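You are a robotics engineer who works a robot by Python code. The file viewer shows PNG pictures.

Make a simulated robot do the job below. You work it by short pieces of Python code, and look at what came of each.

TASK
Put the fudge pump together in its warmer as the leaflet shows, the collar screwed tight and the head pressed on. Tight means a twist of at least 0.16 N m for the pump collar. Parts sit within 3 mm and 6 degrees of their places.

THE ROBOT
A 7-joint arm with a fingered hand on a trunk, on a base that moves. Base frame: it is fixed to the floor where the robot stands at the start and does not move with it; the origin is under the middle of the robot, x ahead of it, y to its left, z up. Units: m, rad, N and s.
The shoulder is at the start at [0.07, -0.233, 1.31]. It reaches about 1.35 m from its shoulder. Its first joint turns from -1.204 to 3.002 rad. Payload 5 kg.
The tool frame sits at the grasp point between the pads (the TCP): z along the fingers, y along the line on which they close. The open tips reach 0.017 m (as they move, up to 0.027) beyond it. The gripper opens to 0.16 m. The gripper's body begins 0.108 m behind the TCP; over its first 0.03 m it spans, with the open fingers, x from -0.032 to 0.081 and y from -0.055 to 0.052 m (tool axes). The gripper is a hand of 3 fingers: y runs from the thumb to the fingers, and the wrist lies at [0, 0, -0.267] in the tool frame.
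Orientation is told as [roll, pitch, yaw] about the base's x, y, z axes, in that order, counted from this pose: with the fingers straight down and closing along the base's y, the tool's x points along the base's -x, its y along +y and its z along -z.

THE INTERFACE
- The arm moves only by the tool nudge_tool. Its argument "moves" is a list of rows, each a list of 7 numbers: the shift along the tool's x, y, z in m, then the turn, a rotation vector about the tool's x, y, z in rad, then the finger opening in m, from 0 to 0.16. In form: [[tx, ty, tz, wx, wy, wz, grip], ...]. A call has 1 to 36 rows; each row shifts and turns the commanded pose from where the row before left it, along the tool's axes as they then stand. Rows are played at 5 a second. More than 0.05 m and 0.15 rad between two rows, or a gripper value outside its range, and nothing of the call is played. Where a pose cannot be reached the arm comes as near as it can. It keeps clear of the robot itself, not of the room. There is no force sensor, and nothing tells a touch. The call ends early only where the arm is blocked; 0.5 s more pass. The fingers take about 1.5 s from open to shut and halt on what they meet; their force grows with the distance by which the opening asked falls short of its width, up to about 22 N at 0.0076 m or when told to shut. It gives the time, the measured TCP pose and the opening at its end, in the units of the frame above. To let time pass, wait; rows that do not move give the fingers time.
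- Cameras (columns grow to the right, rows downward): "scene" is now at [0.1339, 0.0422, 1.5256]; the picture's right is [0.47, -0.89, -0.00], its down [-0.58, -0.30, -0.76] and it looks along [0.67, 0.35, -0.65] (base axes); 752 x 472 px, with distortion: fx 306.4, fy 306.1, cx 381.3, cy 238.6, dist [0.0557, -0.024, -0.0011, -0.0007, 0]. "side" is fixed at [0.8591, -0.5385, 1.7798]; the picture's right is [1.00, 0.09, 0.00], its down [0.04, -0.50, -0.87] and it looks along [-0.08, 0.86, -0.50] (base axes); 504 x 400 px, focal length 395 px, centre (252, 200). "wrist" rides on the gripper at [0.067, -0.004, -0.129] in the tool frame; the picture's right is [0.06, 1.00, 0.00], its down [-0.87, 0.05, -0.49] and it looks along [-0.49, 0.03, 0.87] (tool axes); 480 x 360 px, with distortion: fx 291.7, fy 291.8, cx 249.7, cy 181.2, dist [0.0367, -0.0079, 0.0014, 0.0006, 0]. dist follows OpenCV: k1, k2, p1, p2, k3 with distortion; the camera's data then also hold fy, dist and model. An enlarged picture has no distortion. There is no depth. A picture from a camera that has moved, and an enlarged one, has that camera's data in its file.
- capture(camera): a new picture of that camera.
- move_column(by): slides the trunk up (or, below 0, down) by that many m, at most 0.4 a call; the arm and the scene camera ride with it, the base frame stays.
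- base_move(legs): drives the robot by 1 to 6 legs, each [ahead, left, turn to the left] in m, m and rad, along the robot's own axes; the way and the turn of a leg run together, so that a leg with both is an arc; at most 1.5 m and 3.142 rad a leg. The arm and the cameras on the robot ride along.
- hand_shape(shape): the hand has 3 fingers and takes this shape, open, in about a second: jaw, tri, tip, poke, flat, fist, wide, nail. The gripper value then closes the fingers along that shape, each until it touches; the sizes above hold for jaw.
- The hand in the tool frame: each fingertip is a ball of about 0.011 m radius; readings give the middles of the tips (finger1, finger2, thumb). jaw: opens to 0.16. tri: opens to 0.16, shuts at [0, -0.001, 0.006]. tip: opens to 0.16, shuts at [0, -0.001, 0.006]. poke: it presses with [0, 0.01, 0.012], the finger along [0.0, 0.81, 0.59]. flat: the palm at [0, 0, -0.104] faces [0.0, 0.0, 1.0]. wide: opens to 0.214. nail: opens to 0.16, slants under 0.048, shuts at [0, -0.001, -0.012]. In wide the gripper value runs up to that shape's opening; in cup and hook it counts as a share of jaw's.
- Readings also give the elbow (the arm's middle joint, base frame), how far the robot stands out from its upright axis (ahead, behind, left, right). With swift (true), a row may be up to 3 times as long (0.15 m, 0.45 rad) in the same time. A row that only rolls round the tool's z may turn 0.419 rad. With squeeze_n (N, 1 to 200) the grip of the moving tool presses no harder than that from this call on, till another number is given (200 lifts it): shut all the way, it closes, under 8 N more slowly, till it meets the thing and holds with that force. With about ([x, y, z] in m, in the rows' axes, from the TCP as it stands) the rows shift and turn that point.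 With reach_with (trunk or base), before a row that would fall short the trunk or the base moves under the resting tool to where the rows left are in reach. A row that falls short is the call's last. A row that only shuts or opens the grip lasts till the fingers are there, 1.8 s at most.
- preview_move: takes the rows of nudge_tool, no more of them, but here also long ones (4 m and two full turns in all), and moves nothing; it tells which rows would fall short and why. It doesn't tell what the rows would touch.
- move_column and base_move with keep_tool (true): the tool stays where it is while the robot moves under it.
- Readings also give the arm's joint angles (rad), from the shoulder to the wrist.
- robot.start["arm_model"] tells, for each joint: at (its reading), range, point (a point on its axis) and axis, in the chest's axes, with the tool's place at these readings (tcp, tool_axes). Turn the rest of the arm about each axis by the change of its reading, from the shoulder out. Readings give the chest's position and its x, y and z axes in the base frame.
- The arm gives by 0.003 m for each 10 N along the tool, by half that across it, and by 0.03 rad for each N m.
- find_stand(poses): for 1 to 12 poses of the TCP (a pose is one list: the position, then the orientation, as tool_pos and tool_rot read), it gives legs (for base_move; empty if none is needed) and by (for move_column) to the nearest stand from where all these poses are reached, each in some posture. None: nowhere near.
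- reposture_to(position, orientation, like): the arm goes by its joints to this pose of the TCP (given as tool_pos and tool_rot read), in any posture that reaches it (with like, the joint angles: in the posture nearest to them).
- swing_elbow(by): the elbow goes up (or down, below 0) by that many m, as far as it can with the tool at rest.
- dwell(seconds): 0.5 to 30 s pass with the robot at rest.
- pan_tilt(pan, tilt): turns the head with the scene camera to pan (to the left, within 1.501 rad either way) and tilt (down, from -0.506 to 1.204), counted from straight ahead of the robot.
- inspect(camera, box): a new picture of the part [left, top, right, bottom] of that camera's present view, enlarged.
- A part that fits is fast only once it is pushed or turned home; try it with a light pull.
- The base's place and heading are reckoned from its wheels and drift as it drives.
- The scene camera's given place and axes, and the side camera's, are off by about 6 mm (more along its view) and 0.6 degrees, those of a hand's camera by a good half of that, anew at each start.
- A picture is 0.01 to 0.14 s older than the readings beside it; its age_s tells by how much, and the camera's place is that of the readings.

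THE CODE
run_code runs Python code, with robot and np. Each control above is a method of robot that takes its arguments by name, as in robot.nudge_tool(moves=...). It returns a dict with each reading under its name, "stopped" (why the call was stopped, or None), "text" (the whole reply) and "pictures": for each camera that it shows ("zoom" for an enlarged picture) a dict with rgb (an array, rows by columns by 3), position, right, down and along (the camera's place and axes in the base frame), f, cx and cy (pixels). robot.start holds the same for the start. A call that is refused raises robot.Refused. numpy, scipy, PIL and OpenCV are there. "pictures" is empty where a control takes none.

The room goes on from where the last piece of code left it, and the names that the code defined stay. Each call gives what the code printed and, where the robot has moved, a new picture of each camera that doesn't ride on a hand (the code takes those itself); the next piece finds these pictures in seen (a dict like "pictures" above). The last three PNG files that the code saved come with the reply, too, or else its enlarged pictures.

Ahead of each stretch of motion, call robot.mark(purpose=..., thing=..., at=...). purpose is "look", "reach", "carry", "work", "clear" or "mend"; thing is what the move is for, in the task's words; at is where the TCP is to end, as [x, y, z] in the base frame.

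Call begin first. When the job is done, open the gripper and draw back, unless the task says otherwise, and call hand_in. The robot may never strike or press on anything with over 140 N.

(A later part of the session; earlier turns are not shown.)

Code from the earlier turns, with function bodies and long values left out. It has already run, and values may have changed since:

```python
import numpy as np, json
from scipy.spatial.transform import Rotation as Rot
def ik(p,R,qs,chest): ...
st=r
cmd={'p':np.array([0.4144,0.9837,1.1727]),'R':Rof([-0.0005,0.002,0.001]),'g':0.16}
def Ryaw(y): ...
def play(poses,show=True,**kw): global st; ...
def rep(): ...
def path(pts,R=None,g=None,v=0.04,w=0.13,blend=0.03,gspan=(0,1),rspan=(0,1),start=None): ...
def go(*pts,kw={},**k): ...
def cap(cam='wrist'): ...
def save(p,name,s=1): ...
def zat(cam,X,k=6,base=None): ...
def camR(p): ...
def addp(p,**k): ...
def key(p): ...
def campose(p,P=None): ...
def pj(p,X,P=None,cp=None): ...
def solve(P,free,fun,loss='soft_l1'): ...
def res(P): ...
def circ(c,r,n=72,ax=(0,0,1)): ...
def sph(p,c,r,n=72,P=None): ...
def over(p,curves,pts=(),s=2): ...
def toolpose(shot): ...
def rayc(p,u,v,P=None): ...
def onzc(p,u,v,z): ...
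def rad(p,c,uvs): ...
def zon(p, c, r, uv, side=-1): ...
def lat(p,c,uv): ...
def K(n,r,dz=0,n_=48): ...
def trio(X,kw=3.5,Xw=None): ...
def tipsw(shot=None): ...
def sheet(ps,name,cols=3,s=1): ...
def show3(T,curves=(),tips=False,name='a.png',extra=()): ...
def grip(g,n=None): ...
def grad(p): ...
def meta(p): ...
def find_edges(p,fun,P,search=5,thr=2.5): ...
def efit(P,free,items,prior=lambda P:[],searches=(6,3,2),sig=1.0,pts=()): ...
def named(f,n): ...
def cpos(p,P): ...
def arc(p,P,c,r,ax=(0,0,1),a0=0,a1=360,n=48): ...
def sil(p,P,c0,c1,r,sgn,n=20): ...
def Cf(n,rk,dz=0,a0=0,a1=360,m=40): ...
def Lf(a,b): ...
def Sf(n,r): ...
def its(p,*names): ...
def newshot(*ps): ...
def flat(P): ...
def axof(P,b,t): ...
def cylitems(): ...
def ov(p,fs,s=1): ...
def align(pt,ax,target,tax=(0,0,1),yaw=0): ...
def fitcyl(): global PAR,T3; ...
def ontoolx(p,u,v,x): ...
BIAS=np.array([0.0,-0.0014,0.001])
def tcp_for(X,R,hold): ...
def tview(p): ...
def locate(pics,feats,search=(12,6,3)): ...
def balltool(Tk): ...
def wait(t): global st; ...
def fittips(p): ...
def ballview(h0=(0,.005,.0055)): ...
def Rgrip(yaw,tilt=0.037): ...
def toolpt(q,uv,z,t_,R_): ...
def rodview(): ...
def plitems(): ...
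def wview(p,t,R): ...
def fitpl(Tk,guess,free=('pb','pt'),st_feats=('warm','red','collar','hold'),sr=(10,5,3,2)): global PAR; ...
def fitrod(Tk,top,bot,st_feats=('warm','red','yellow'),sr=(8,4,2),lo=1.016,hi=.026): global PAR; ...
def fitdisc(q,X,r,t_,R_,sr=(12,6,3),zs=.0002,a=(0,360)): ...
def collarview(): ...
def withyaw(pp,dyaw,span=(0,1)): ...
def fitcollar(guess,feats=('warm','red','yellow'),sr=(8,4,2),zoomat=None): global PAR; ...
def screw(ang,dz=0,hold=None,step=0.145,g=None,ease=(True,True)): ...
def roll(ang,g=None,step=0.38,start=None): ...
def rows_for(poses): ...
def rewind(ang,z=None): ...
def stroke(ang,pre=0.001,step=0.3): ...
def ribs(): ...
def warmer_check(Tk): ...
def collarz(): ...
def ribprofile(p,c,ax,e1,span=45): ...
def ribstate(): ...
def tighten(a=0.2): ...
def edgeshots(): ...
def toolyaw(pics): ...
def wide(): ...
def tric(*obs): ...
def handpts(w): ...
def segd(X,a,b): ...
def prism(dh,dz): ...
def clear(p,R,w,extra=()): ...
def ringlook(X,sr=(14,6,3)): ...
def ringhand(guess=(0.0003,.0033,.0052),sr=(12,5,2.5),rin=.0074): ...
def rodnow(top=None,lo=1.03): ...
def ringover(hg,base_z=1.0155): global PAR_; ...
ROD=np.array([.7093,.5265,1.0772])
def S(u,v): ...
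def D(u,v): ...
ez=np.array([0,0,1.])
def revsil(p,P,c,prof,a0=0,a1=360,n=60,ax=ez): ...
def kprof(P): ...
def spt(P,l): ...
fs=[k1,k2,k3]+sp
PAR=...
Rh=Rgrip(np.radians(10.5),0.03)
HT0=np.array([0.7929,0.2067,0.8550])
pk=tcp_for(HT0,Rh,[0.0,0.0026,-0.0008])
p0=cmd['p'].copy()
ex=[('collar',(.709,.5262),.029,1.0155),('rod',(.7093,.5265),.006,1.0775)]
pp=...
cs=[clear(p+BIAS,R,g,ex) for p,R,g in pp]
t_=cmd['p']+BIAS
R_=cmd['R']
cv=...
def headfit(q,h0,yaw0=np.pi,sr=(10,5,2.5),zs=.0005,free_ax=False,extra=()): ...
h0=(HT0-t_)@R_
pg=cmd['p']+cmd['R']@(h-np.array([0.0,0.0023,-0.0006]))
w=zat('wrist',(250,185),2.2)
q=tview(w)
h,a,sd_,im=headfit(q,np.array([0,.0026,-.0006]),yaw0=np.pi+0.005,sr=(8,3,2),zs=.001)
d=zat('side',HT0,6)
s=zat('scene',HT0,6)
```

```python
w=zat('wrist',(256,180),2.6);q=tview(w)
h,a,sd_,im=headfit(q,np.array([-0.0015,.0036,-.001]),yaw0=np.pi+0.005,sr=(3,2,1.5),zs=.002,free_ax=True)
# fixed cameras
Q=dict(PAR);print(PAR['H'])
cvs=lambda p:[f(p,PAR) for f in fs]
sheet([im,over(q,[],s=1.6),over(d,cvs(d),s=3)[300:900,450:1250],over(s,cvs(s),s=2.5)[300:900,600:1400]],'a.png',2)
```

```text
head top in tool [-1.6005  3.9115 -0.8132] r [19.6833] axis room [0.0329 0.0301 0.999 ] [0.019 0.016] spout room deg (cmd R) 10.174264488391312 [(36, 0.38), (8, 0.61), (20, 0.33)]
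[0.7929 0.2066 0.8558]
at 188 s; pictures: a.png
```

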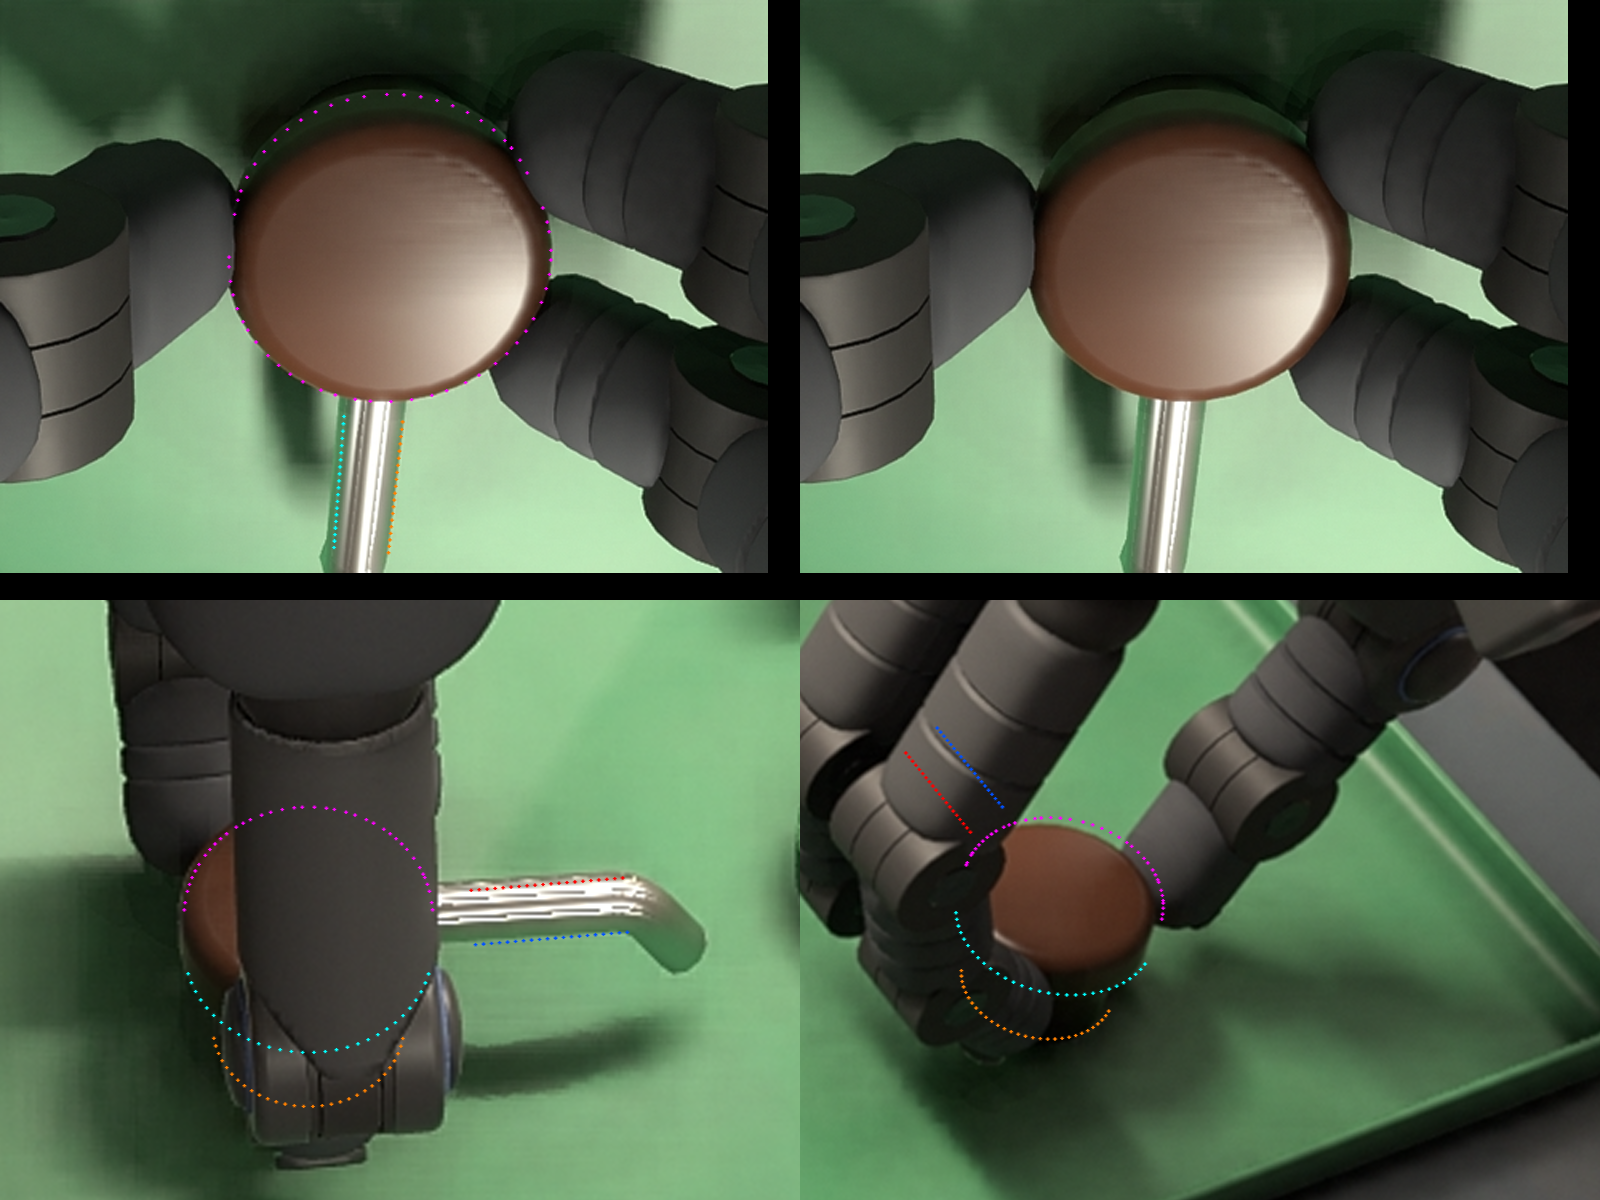

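```python
robot.mark(purpose='carry',thing='head',at=[0.711,0.527,1.105])
go(cmd['p']+[0,0,0.035],v=0.012,kw={'squeeze_n':16})
w=zat('wrist',(256,180),2.6);q=tview(w)
h,a,sd_,im=headfit(q,h,yaw0=np.pi+0.005,sr=(4,2,1.5),zs=.002,free_ax=True)
X=HT0+[0,0,.03]
d=zat('side',X,6);s=zat('scene',X,6)
sheet([im,over(q,[],s=1.6),over(d,[],s=3)[300:900,450:1250],over(s,[],s=2.5)[300:900,600:1400]],'a.png',2)
```

```text
t 189.0 pos [0.7904, 0.2049, 0.8894] err mm [-2.2 -0.   2.1] rot [0.035, 0.002, 0.187] rerr [0.0045 0.0029 0.0037] w 0.0309
  tips [[0.0146, 0.0263, 0.0064], [-0.0151, 0.0277, 0.0068], [-0.0008, -0.0264, 0.004]] q [1.922, 1.0, -2.183, 1.972, -1.19, 0.072, 0.74] elbow [0.5097, -0.0867, 1.4006]
head top in tool [-1.1604  3.5981 -0.8505] r [19.8032] axis room [0.035  0.0149 0.9993] [0.0151 0.0152] spout room deg (cmd R) 10.739400985217872 [(38, 0.23), (16, 0.49), (12, 0.62)]
at 189 s; pictures: scene, side, a.png
```

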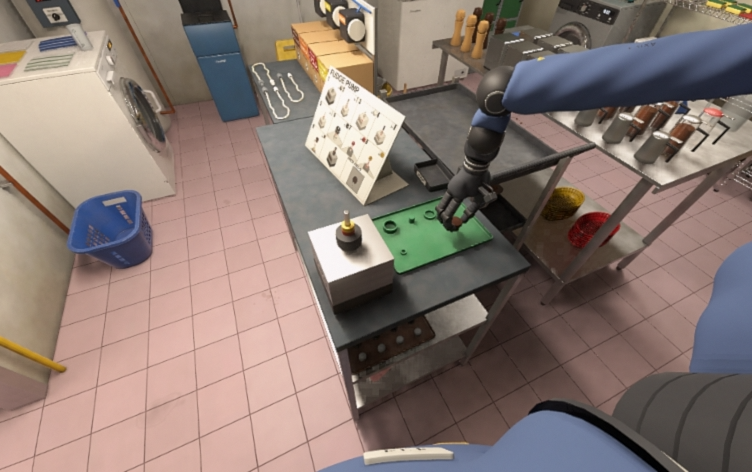

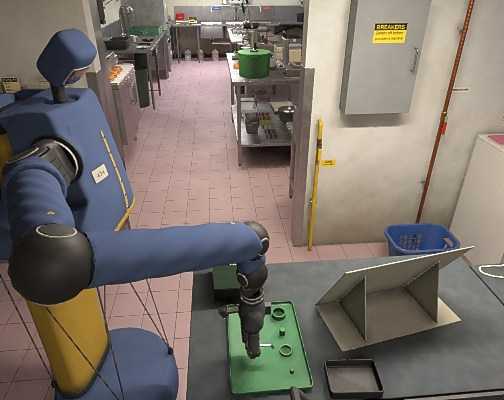

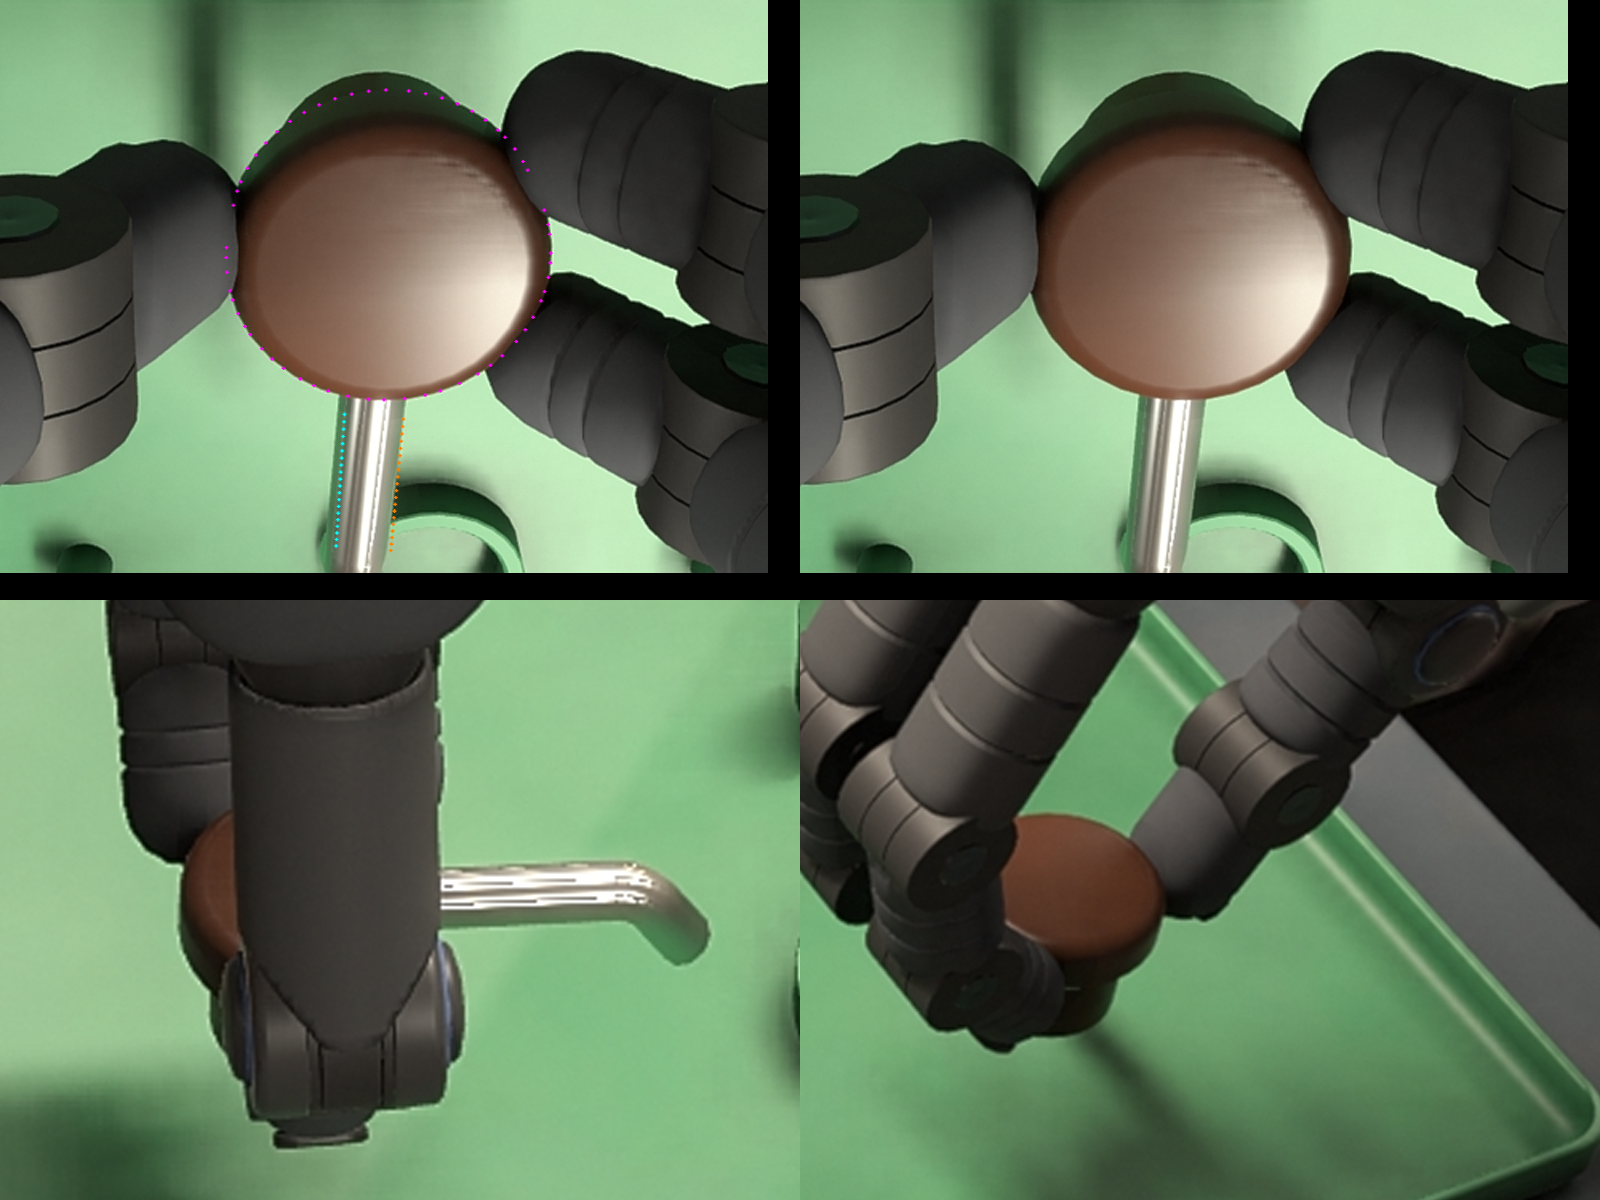

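```python
def headfit2(h0,a0=None,sr=(4,2,1.5),spout=True,yaw0=np.pi+0.003):
    w=zat('wrist',(256,180),2.6);q=tview(w)
    Q=dict(PAR);av=cmd['R'].T@ez if a0 is None else a0;Q['h']=np.array(h0,float);Q['a']=av[:2].copy();Q['y']=np.array([yaw0]);Q['kr']=np.array([.0197]);Q['sr']=np.array([.0043])
    ax=lambda P:np.array([P['a'][0],P['a'][1],-1.])/np.sqrt(1+P['a']@P['a'])
    def prof(P):
        r=P['kr'][0];f=.0038
        return [(r-f+f*np.sin(a),-f+f*np.cos(a)) for a in np.linspace(0,np.pi/2,7)]+[(r-.0002,-.0112)]
    def spd(P):
        d=np.array([np.cos(P['y'][0]),np.sin(P['y'][0]),0]);d-=ax(P)*(d@ax(P));return d/np.linalg.norm(d)
    sp_=lambda P,l:P['h']-ax(P)*.0072+spd(P)*l
    fs=[named(lambda p,P:revsil(p,P,P['h'],prof(P),0,354,60,ax(P)),'knob'),named(lambda p,P:arc(p,P,P['h']-ax(P)*.0300,.0150,ax(P),-50,50,30),'stem')]
    if spout: fs+=[named(lambda p,P,s=s:sil(p,P,sp_(P,.026),sp_(P,.050),P['sr'][0],s),'sp%d'%s) for s in(1,-1)]
    Q,sd,info=efit(Q,['h','a','y','kr'],[(q,f) for f in fs],prior=lambda P:[(P['a']-av[:2])/.04,(P['h'][2:]-h0[2])/.002,(P['kr']-.0197)/.0001,(P['y']-yaw0)/.1],searches=sr)
    dw=cmd['R']@spd(Q)
    print('head top in tool',Q['h']*1e3,'r',Q['kr']*1e3,'axis room',cmd['R']@ax(Q),sd['a'],'spout room deg (cmd R)',np.degrees(np.arctan2(dw[1],dw[0])),[i[3:] for i in info])
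    return Q['h'],ax(Q),spd(Q),over(q,[f(q,Q) for f in fs],s=1.6)
h,a,sdv,im=headfit2(h,a)
sheet([im],'a.png',1)
```

```text
head top in tool [-0.4877  3.5808 -1.3876] r [19.6328] axis room [-0.0065  0.0096  0.9999] [0.0063 0.0053] spout room deg (cmd R) 9.395721253355939 [(39, 0.5), (30, 0.13), (18, 0.6), (19, 0.53)]
at 189 s; pictures: a.png
```

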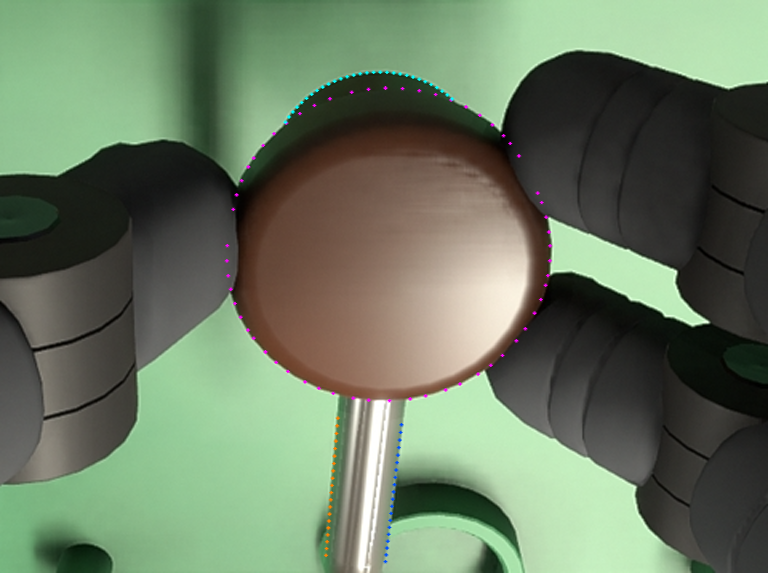

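```python
l1=zat('scene',(352,158),5);l2=zat('scene',(358,177),10);l3=zat('scene',(345,265),5)
sheet([over(l1,[],s=2)[:, 250:1250],over(l2,[],s=2)[:,300:1200],over(l3,[],s=1.5)],'a.png',2)
```

```text
at 189 s; pictures: a.png
```

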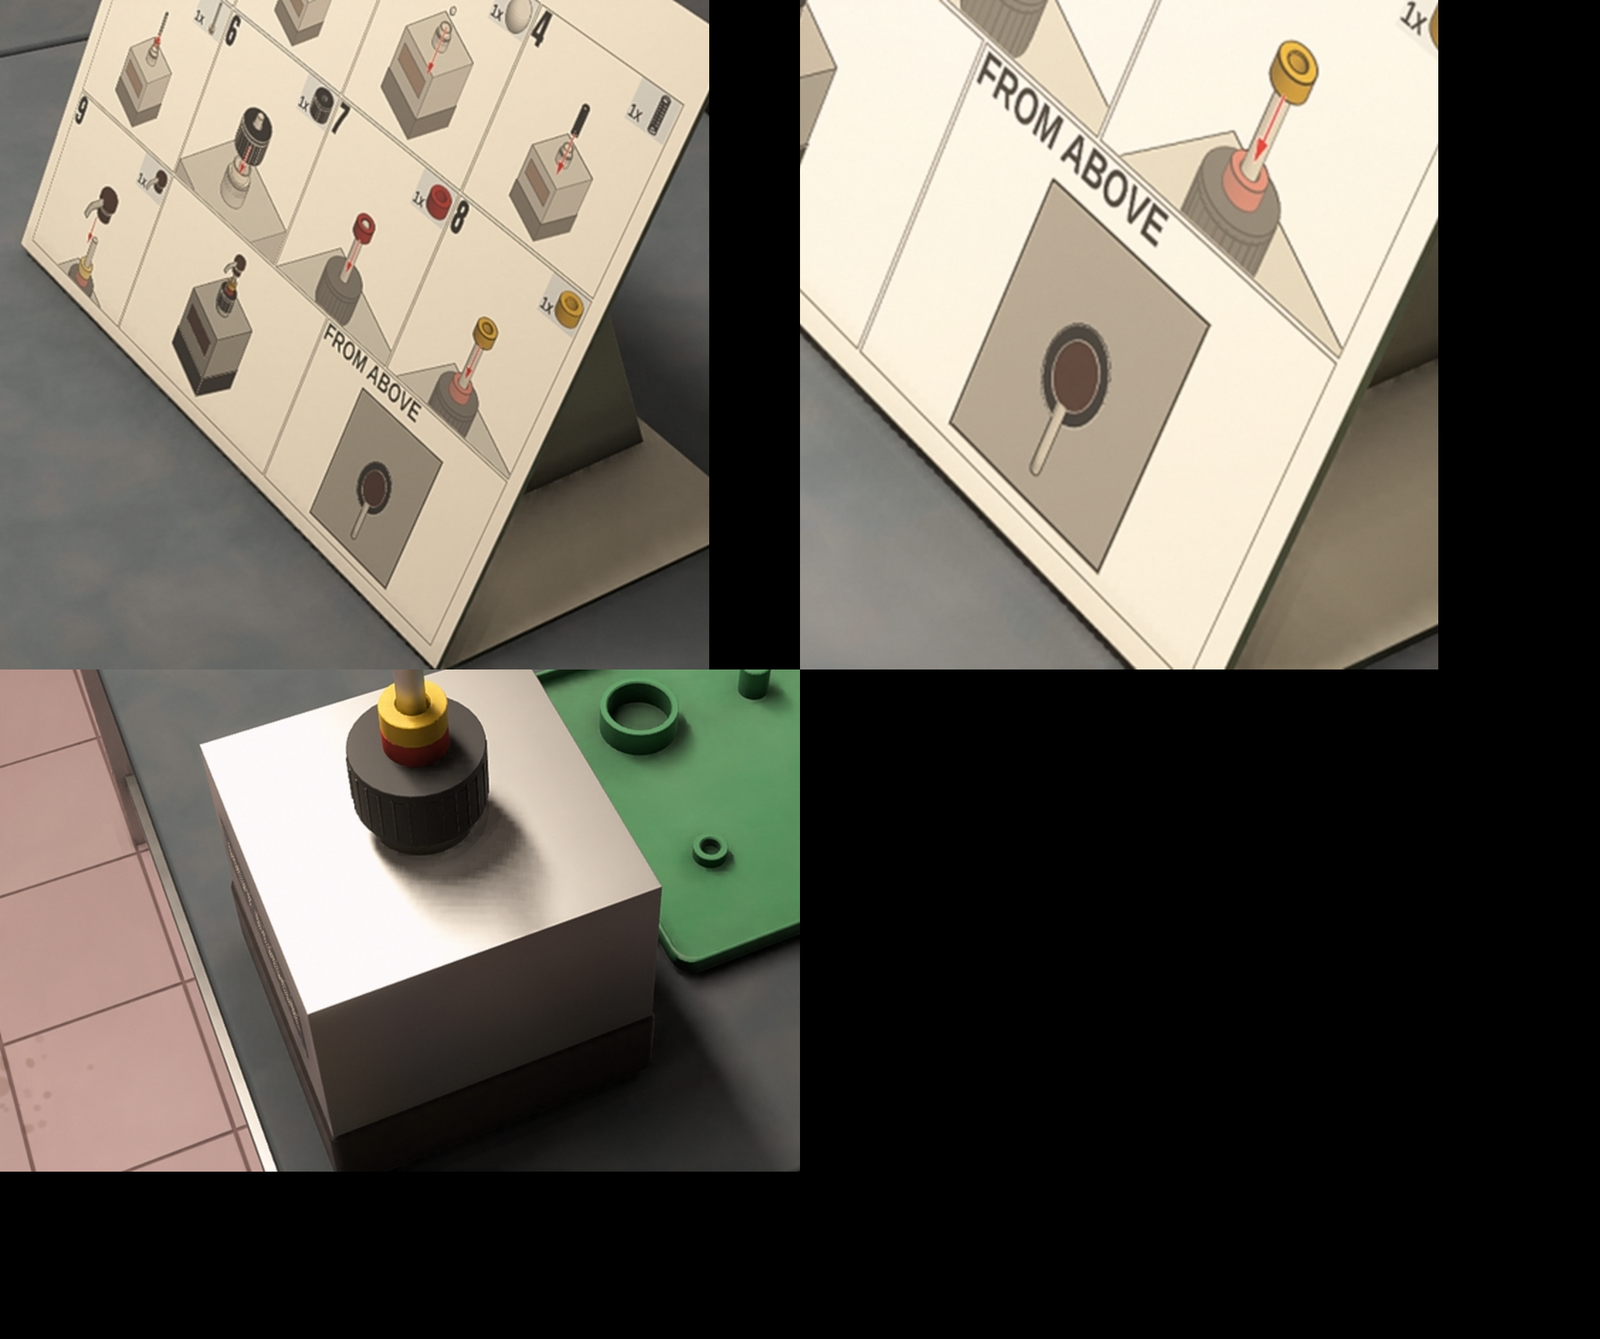

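```python
def Rfor(a,sdv,az):
    """tool orientation that puts the head's axis upright and its spout at azimuth az"""
    A=np.c_[sdv,np.cross(a,sdv),a];B=np.c_[[np.cos(az),np.sin(az),0],[-np.sin(az),np.cos(az),0],[0,0,1]];return B@A.T
Rf=Rfor(a,sdv,np.radians(100.0))
hb=h-a*.030
pf=ROD+[0,0,.006]-Rf@hb-np.array([-0.0002,-0.0012,0.0007])
print(pf,Rf)
p0=cmd['p'].copy()
pp=path([[p0[0]-.005,p0[1]+.01,0.99],[0.735,0.42,1.14],[pf[0],pf[1],1.14],pf+[0,0,.004]],R=Rf,v=0.032,blend=0.05,rspan=(0.1,0.85))+[(pf+[0,0,.001],Rf,cmd['g']),(pf,Rf,cmd['g'])]
ex=[('collar',(.709,.5262),.029,1.0155),('rod',(.7093,.5265),.006,1.0775)]
for p,R,g in pp:
    c=clear(p+BIAS,R,g,ex);B=p+BIAS+R@hb;T=p+BIAS+R@(h+sdv*.062-a*.022)
    print(np.round(p,3),c['warmer'],c['rod'],'bottom-rod',np.round((B-ROD)*1e3),'tip-rod',np.round((T-ROD)*1e3))
print(robot.preview_move(moves=rows_for(pp))['text'])
```

```text
[0.7131 0.5279 1.111 ] [[ 0.1926 -0.9805 -0.0389]
 [-0.9813 -0.1923 -0.0123]
 [ 0.0046  0.0406 -0.9992]]
[0.792 0.206 0.896] 185.6 258.7 bottom-rod [  83. -319. -209.] tip-rod [ 144. -309. -201.]
[0.791 0.208 0.916] 183.6 256.6 bottom-rod [  82. -317. -189.] tip-rod [ 143. -307. -181.]
[0.79  0.211 0.944] 181.9 254.1 bottom-rod [  80. -314. -161.] tip-rod [ 141. -302. -153.]
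[0.787 0.217 0.971] 179.8 246.0 bottom-rod [  78. -307. -133.] tip-rod [ 136. -287. -125.]
[0.784 0.231 0.996] 173.9 230.9 bottom-rod [  73. -294. -109.] tip-rod [ 129. -267. -101.]
[0.778 0.251 1.016] 161.2 210.8 bottom-rod [  68. -274.  -89.] tip-rod [ 120. -241.  -81.]
[0.773 0.273 1.032] 147.9 189.1 bottom-rod [  62. -252.  -72.] tip-rod [ 109. -212.  -64.]
[0.767 0.295 1.049] 139.0 169.8 bottom-rod [  55. -230.  -56.] tip-rod [  98. -184.  -48.]
[0.761 0.318 1.065] 132.0 153.7 bottom-rod [  49. -208.  -39.] tip-rod [  86. -157.  -31.]
[0.755 0.34  1.082] 128.1 138.3 bottom-rod [  43. -185.  -23.] tip-rod [  73. -131.  -15.]
[0.75  0.363 1.098] 129.9 123.0 bottom-rod [  37. -163.   -6.] tip-rod [  60. -106.    2.]
[0.744 0.386 1.115] 136.8 110.6 bottom-rod [  31. -141.   10.] tip-rod [ 47. -81.  18.]
[0.738 0.41  1.128] 145.0 95.0 bottom-rod [  25. -117.   23.] tip-rod [ 33. -56.  31.]
[0.732 0.436 1.137] 151.6 79.2 bottom-rod [ 19. -91.  32.] tip-rod [ 19. -29.  40.]
[0.726 0.464 1.14 ] 153.8 64.5 bottom-rod [ 13. -64.  35.] tip-rod [ 6. -2. 43.]
[0.72  0.492 1.14 ] 153.9 52.8 bottom-rod [  8. -36.  35.] tip-rod [-3. 25. 43.]
[0.715 0.52  1.14 ] 153.4 49.5 bottom-rod [ 2. -8. 35.] tip-rod [-9. 53. 43.]
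[0.713 0.528 1.124] 137.4 35.2 bottom-rod [ 0. -0. 19.] tip-rod [-11.  61.  27.]
[0.713 0.528 1.115] 128.9 27.9 bottom-rod [ 0. -0. 10.] tip-rod [-11.  61.  18.]
[0.713 0.528 1.112] 125.9 25.4 bottom-rod [ 0. -0.  7.] tip-rod [-11.  61.  15.]
[0.713 0.528 1.111] 124.9 24.5 bottom-rod [ 0. -0.  6.] tip-rod [-11.  61.  14.]
every row is in reach
fingertips at the last pose, as now bent (base frame): [[0.689, 0.508, 1.107], [0.683, 0.537, 1.106], [0.738, 0.533, 1.107]]
at 189 s; pictures: scene, side
```

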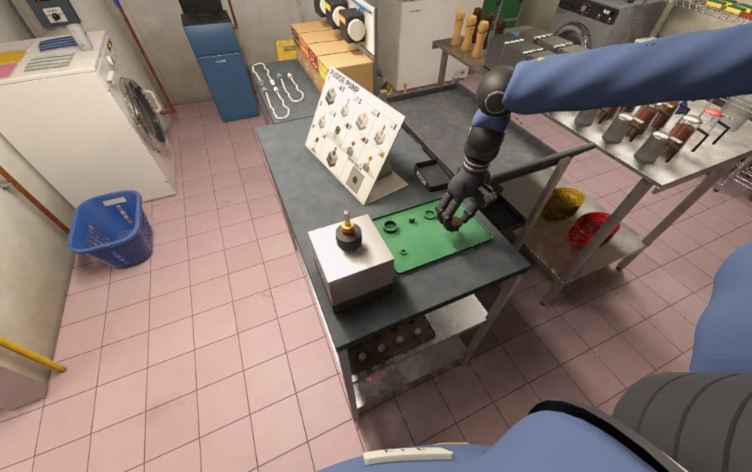

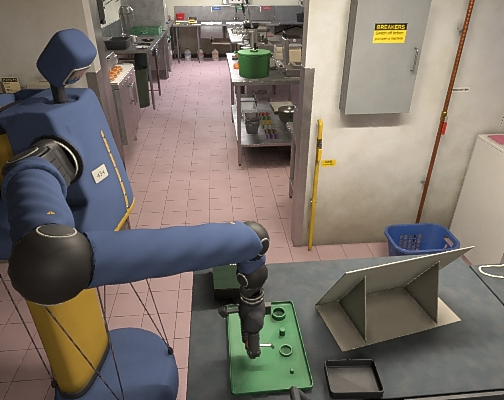

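```python
robot.mark(purpose='carry',thing='head',at=[float(v) for v in pf])
play(pp)
def headover(h,a,base_z=1.0155,name='a.png'):
    h,a,sdv,im=headfit2(h,a)
    w=zat('wrist',(250,110),2.2);q=tview(w);R_=cmd['R'];t_=cmd['p']+BIAS;axv=R_.T@ez
    Q=dict(PAR);Q['h']=R_.T@(np.array([.7090,.5262,base_z])-t_);h0=Q['h'].copy()
    fs=[named(lambda p,P:arc(p,P,P['h'],.0287,axv,-110,110,60),'o'),named(lambda p,P:arc(p,P,P['h']-axv*.032,.0288,axv,-50,50,30),'b')]
    Q,sd,info=efit(Q,['h'],[(q,f) for f in fs],prior=lambda P:[(P['h'][2:]-h0[2])/.0004],searches=(10,5,2.5))
    t=np.array([.7090,.5262,base_z])-R_@Q['h'];X=t+R_@h;ax=R_@a;sv=R_@sdv
    print('tool minus cmd',(t-cmd['p'])*1e3,[i[3:] for i in info]);print('head top',X,'bottom minus rod top (wrist) mm',(X-ax*.030-ROD)*1e3)
    s=zat('scene',ROD,6);d=zat('side',ROD,6)
    PAR.update(efit(PAR,newshot(s),its(s,'warm','hold'),searches=(6,3))[0])
    cw=[circ(X-ax*.004,.0197,40,ax),circ(X-ax*.030,.015,40,ax),circ(ROD-[0,0,.001],.0058,20),np.array([X-ax*.0072+sv*l for l in np.linspace(.02,.052,12)])]
    sheet([im,over(q,[f(q,Q) for f in fs],s=1.6),over(s,cw,s=3)[250:950,700:1480],over(d,cw,s=3.5)[300:1000,500:1280]],name,2)
    return h,a,sdv,X,s,d
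h,a,sdv,X,s,d=headover(h,a)
```

```text
t 193.4 pos [0.7128, 0.5278, 1.1126] err mm [-0.3 -0.1  1.6] rot [0.045, 0.006, 1.764] rerr [-0.0022  0.0041 -0.0007] w 0.0301
  tips [[0.0148, 0.0252, 0.006], [-0.0151, 0.027, 0.0063], [0.0001, -0.0254, 0.0049]] q [2.203, 0.49, -1.976, 2.169, -1.201, 0.447, -0.126] elbow [0.6142, 0.1334, 1.5993]
head top in tool [-0.384   3.1877 -1.413 ] r [19.6077] axis room [ 0.0207 -0.0061  0.9998] [0.0069 0.0056] spout room deg (cmd R) 100.12022656133144 [(34, 0.37), (26, 0.2), (19, 0.47), (20, 0.45)]
tool minus cmd [-0.5759 -0.2172  0.8158] [(52, 0.3), (20, 0.34)]
head top [0.7093 0.5275 1.1133] bottom minus rod top (wrist) mm [-0.5908  1.1394  6.1327]
at 193 s; pictures: scene, side, a.png
```

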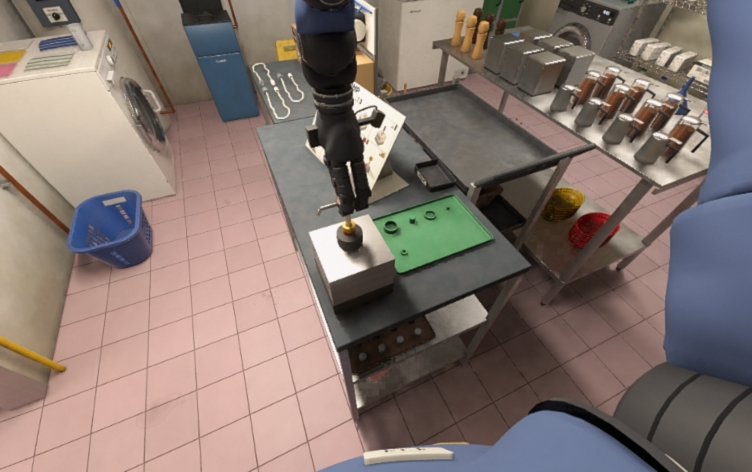

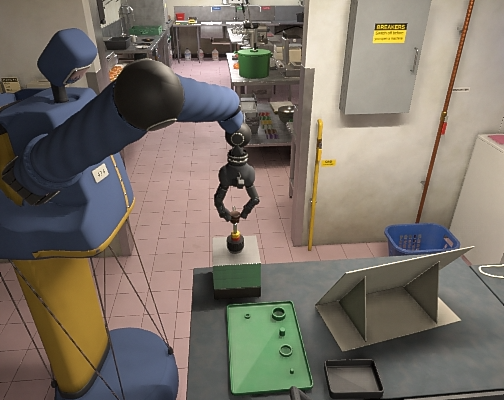

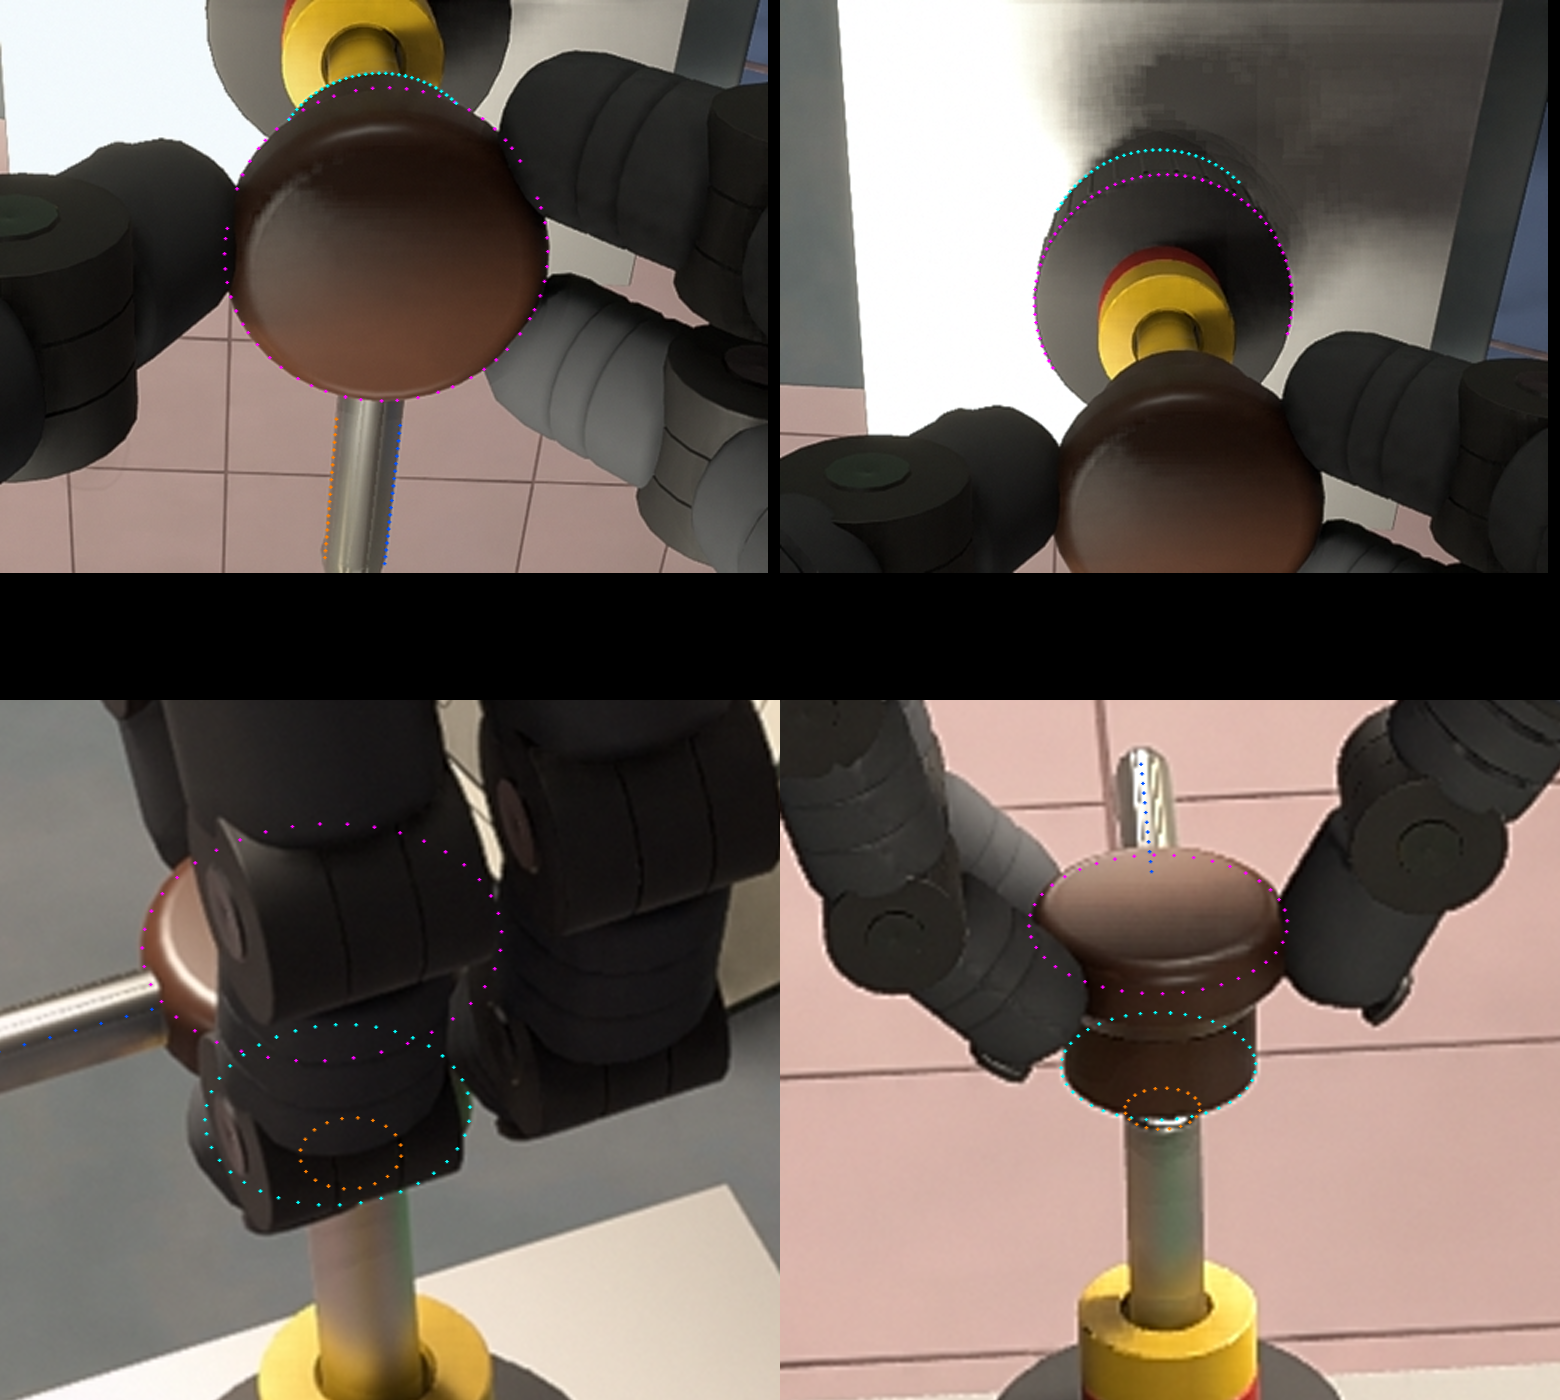

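```python
p0=cmd['p'].copy();R0=cmd['R'].copy()
Rn=Rot.from_rotvec([-0.003,-0.014,0]).as_matrix()@R0
print('axis after',Rn@a)
hb=h-a*.030
dp=R0@hb-Rn@hb   # keep the socket's mouth in place while levelling
print(dp*1e3)
rows=[(.0005,-.0003,-.0015,.6),(.0005,-.0004,-.0035,1),(.0005,-.0004,-.0055,1),(.0005,-.0003,-.008,1),(.0005,-.0002,-.0105,1),(.0005,-.0002,-.012,1)]
rv=Rot.from_matrix(Rn@R0.T).as_rotvec()
play([(p0+dp*k+np.array([x,y,z]),Rot.from_rotvec(rv*k).as_matrix()@R0,cmd['g']) for x,y,z,k in rows])
h,a,sdv,X,s,d=headover(h,a)
```

```text
axis after [ 0.0067 -0.0031  1.    ]
[-0.3987  0.0854  0.0497]
t 195.0 pos [0.7124, 0.528, 1.1018] err mm [-0.8  0.2  2.8] rot [0.029, 0.011, 1.764] rerr [0.0012 0.0464 1.7638] w 0.0301
  tips [[0.0148, 0.0252, 0.006], [-0.0151, 0.027, 0.0063], [0.0001, -0.0254, 0.0049]] q [2.197, 0.487, -1.99, 2.183, -1.187, 0.41, -0.11] elbow [0.6138, 0.134, 1.5966]
head top in tool [-0.5494  3.3432 -1.608 ] r [19.6424] axis room [0.0054 0.0031 1.    ] [0.0068 0.0055] spout room deg (cmd R) 100.05755525069694 [(39, 0.29), (24, 0.23), (18, 0.29), (20, 0.3)]
tool minus cmd [-0.0948 -0.7246  1.0659] [(56, 0.38), (20, 0.33)]
head top [0.7097 0.527  1.1018] bottom minus rod top (wrist) mm [ 0.2504  0.3814 -5.4199]
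at 195 s; pictures: scene, side, a.png
```

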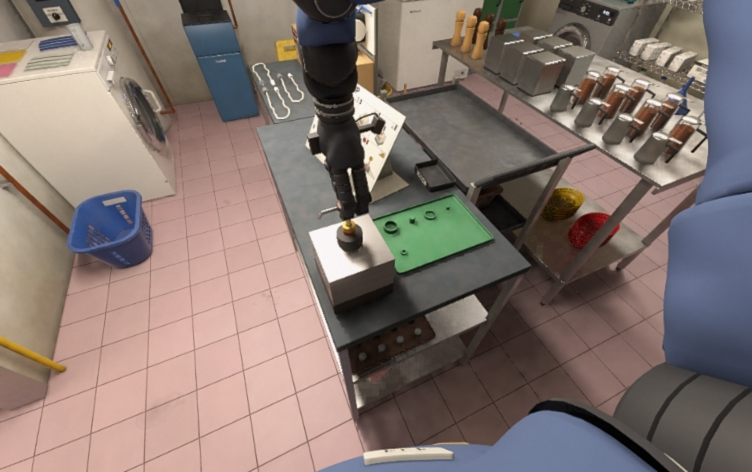

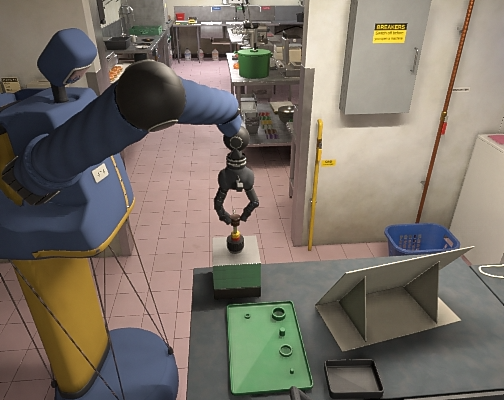

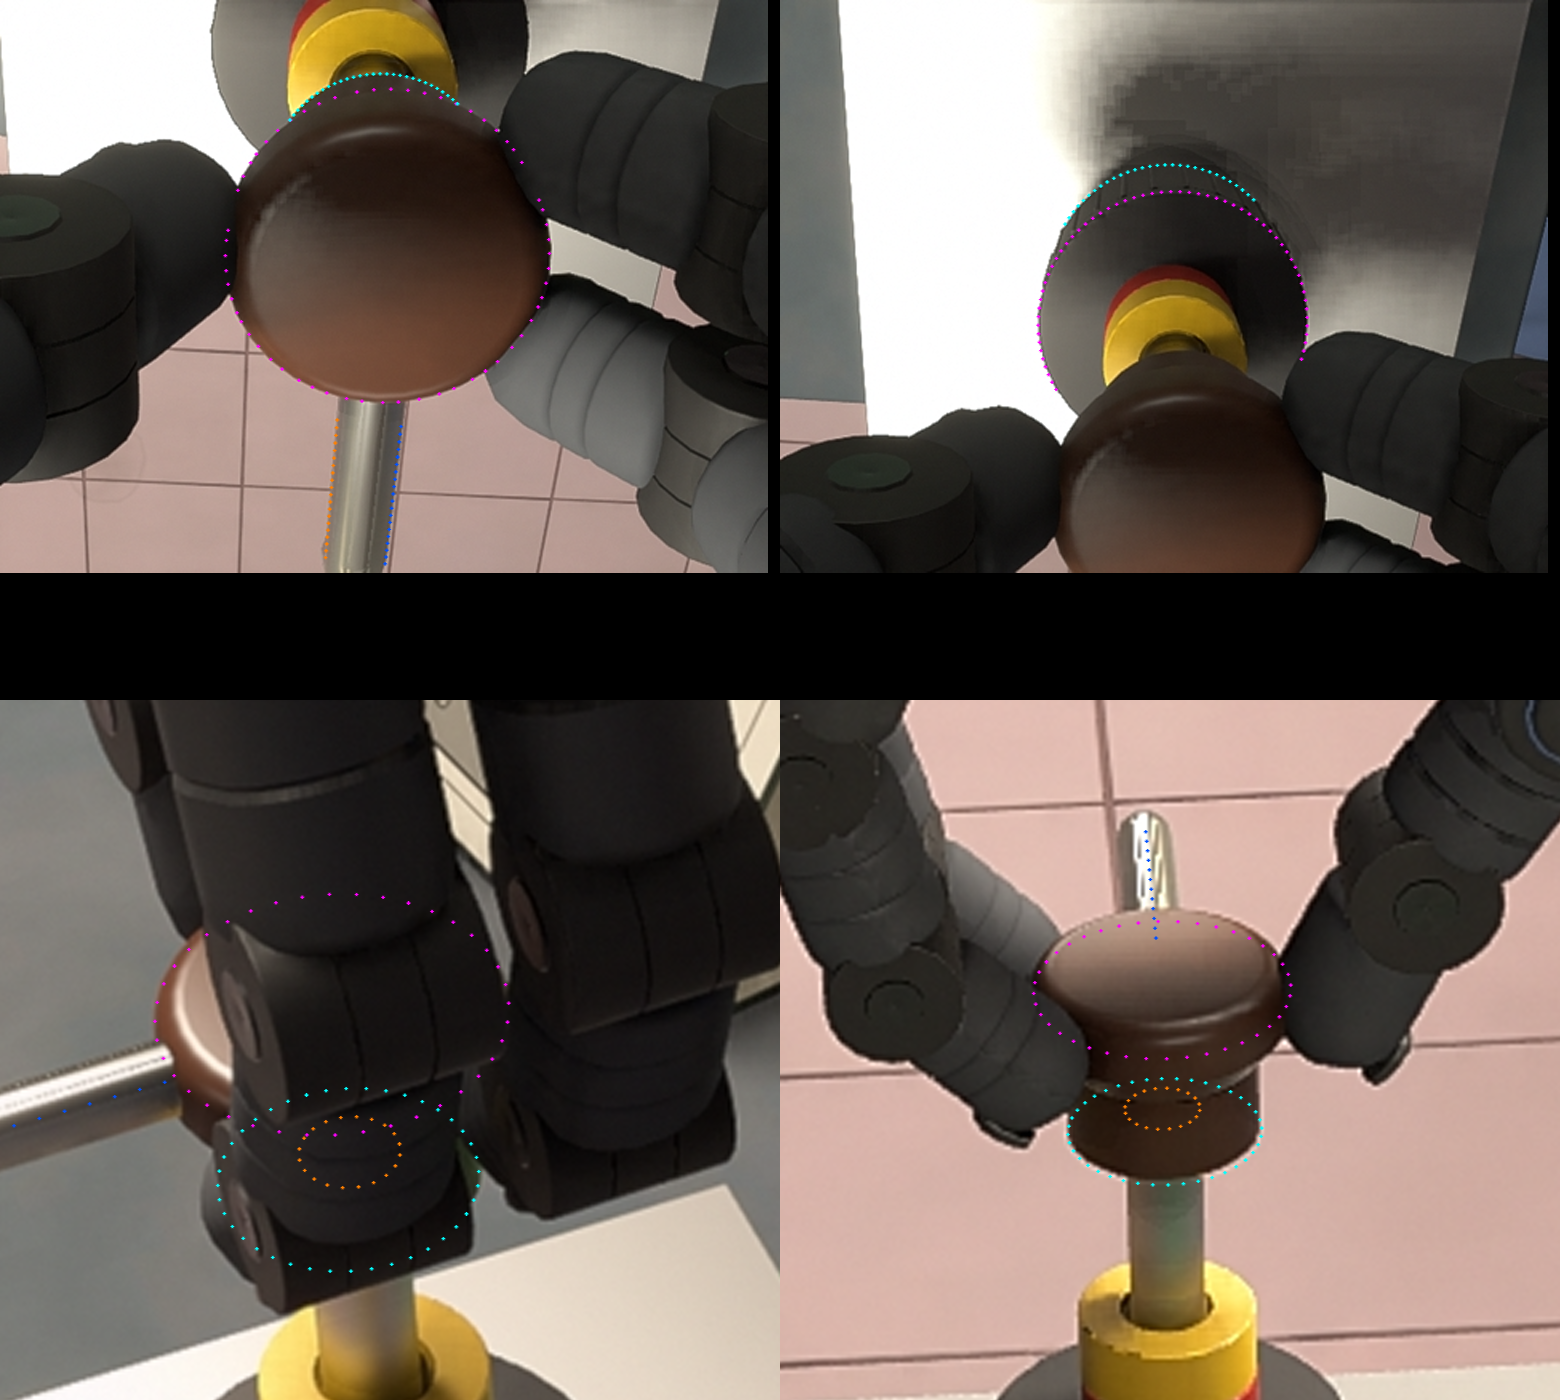

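```python
R0=np.diag([-1.,1.,-1.]);rep()
def headz(d,Xg,sr=(8,3,1.5),ax=ez):
    """height of the head (top centre) from the side picture, y taken as given"""
    Q=dict(PAR);Q['X']=np.array(Xg,float)
    f1=named(lambda p,P:arc(p,P,P['X']-ax*.030,.015,ax,-75,75,40),'stem')
    pr=[(.0197-.0038+.0038*np.sin(t),-.0038+.0038*np.cos(t)) for t in np.linspace(0,np.pi/2,7)]
    f2=named(lambda p,P:revsil(p,P,P['X'],pr,-35,35,24,ax),'top')
    Q,sd,info=efit(Q,['X'],[(d,f1),(d,f2)],prior=lambda P:[(P['X'][1:2]-Xg[1])/.00002],searches=sr)
    return Q['X'],info,over(d,[f1(d,Q),f2(d,Q)],s=3.5)[300:1000,500:1280]
Xs,info,im=headz(d,X);print(Xs,info,'head top minus cmd z',(Xs[2]-cmd['p'][2])*1e3)
sheet([im],'a.png',1)
PRESS=[(cmd['p'][2],Xs[2],h[2])]
```

```text
t 195.0 pos [0.7124, 0.528, 1.1018] err mm [-0.8  0.2  2.8] rot [0.029, 0.011, 1.764] rerr [-0.001   0.0014 -0.0006] w 0.0301
  tips [[0.0148, 0.0252, 0.006], [-0.0151, 0.027, 0.0063], [0.0001, -0.0254, 0.0049]] q [2.197, 0.487, -1.99, 2.183, -1.187, 0.41, -0.11] elbow [0.6138, 0.134, 1.5966]
[0.7093 0.527  1.1025] [('side', 88, 'stem', 38, 0.43), ('side', 88, 'top', 17, 0.82)] head top minus cmd z 3.5137081173446383
at 195 s; pictures: a.png
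```

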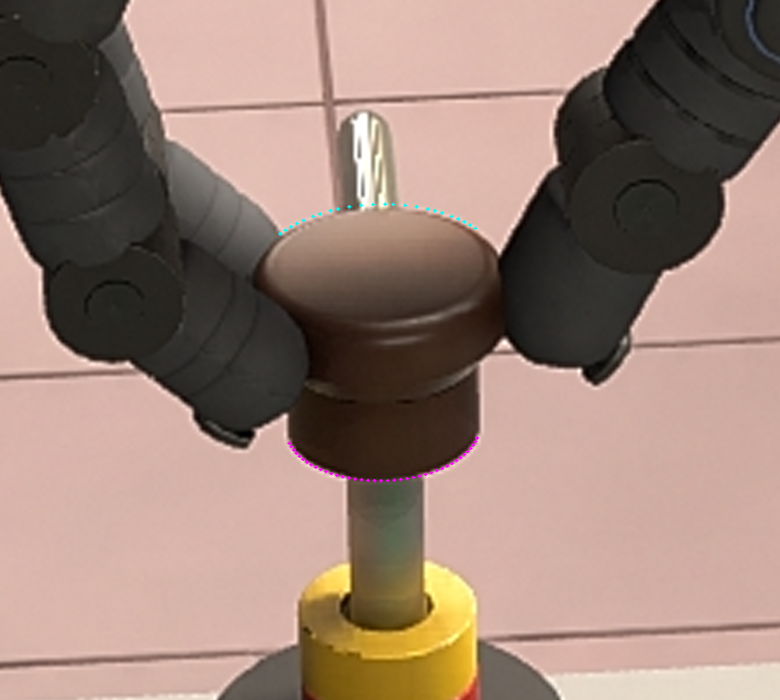

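```python
robot.mark(purpose='work',thing='head',at=[float(cmd['p'][0]),float(cmd['p'][1]),1.064])
go(cmd['p']+[0,0,-0.014],v=0.004,kw={'squeeze_n':22})
def pressrep():
    global h,a,sdv,X,s,d
    h,a,sdv,im0=headfit2(h,a)
    d=zat('side',ROD,6)
    zg=st['tool_pos'][2]-h[2]-.0006
    Xs,info,im=headz(d,np.array([.7093,.5266,zg]),sr=(10,4,1.5));print('head top',Xs,info,'minus cmd z %.1f'%((Xs[2]-cmd['p'][2])*1e3),'slip %.1f'%((-h[2]-.0014)*1e3),'bottom over yellow %.1f'%((Xs[2]-.030-1.0381)*1e3))
    PRESS.append((cmd['p'][2],Xs[2],h[2]));sheet([im0,im],'a.png',2)
pressrep()
```

```text
t 196.5 pos [0.7119, 0.5282, 1.0921] err mm [-1.3  0.4  7.1] rot [0.029, 0.009, 1.764] rerr [ 0.0009  0.0018 -0.0006] w 0.0309
  tips [[0.0148, 0.0252, 0.006], [-0.0151, 0.027, 0.0063], [0.0, -0.0252, 0.0045]] q [2.18, 0.485, -1.993, 2.185, -1.183, 0.391, -0.108] elbow [0.6215, 0.1403, 1.5919]
head top in tool [ 1.0135  3.3701 -4.4929] r [19.3565] axis room [ 0.0208 -0.0321  0.9993] [0.0092 0.0056] spout room deg (cmd R) 100.36609277881628 [(31, 0.32), (24, 0.13), (15, 0.69), (18, 0.63)]
head top [0.7092 0.5266 1.0937] [('side', 89, 'stem', 39, 0.4), ('side', 89, 'top', 19, 0.77)] minus cmd z 8.7 slip 3.1 bottom over yellow 25.6
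at 197 s; pictures: scene, side, a.png
```

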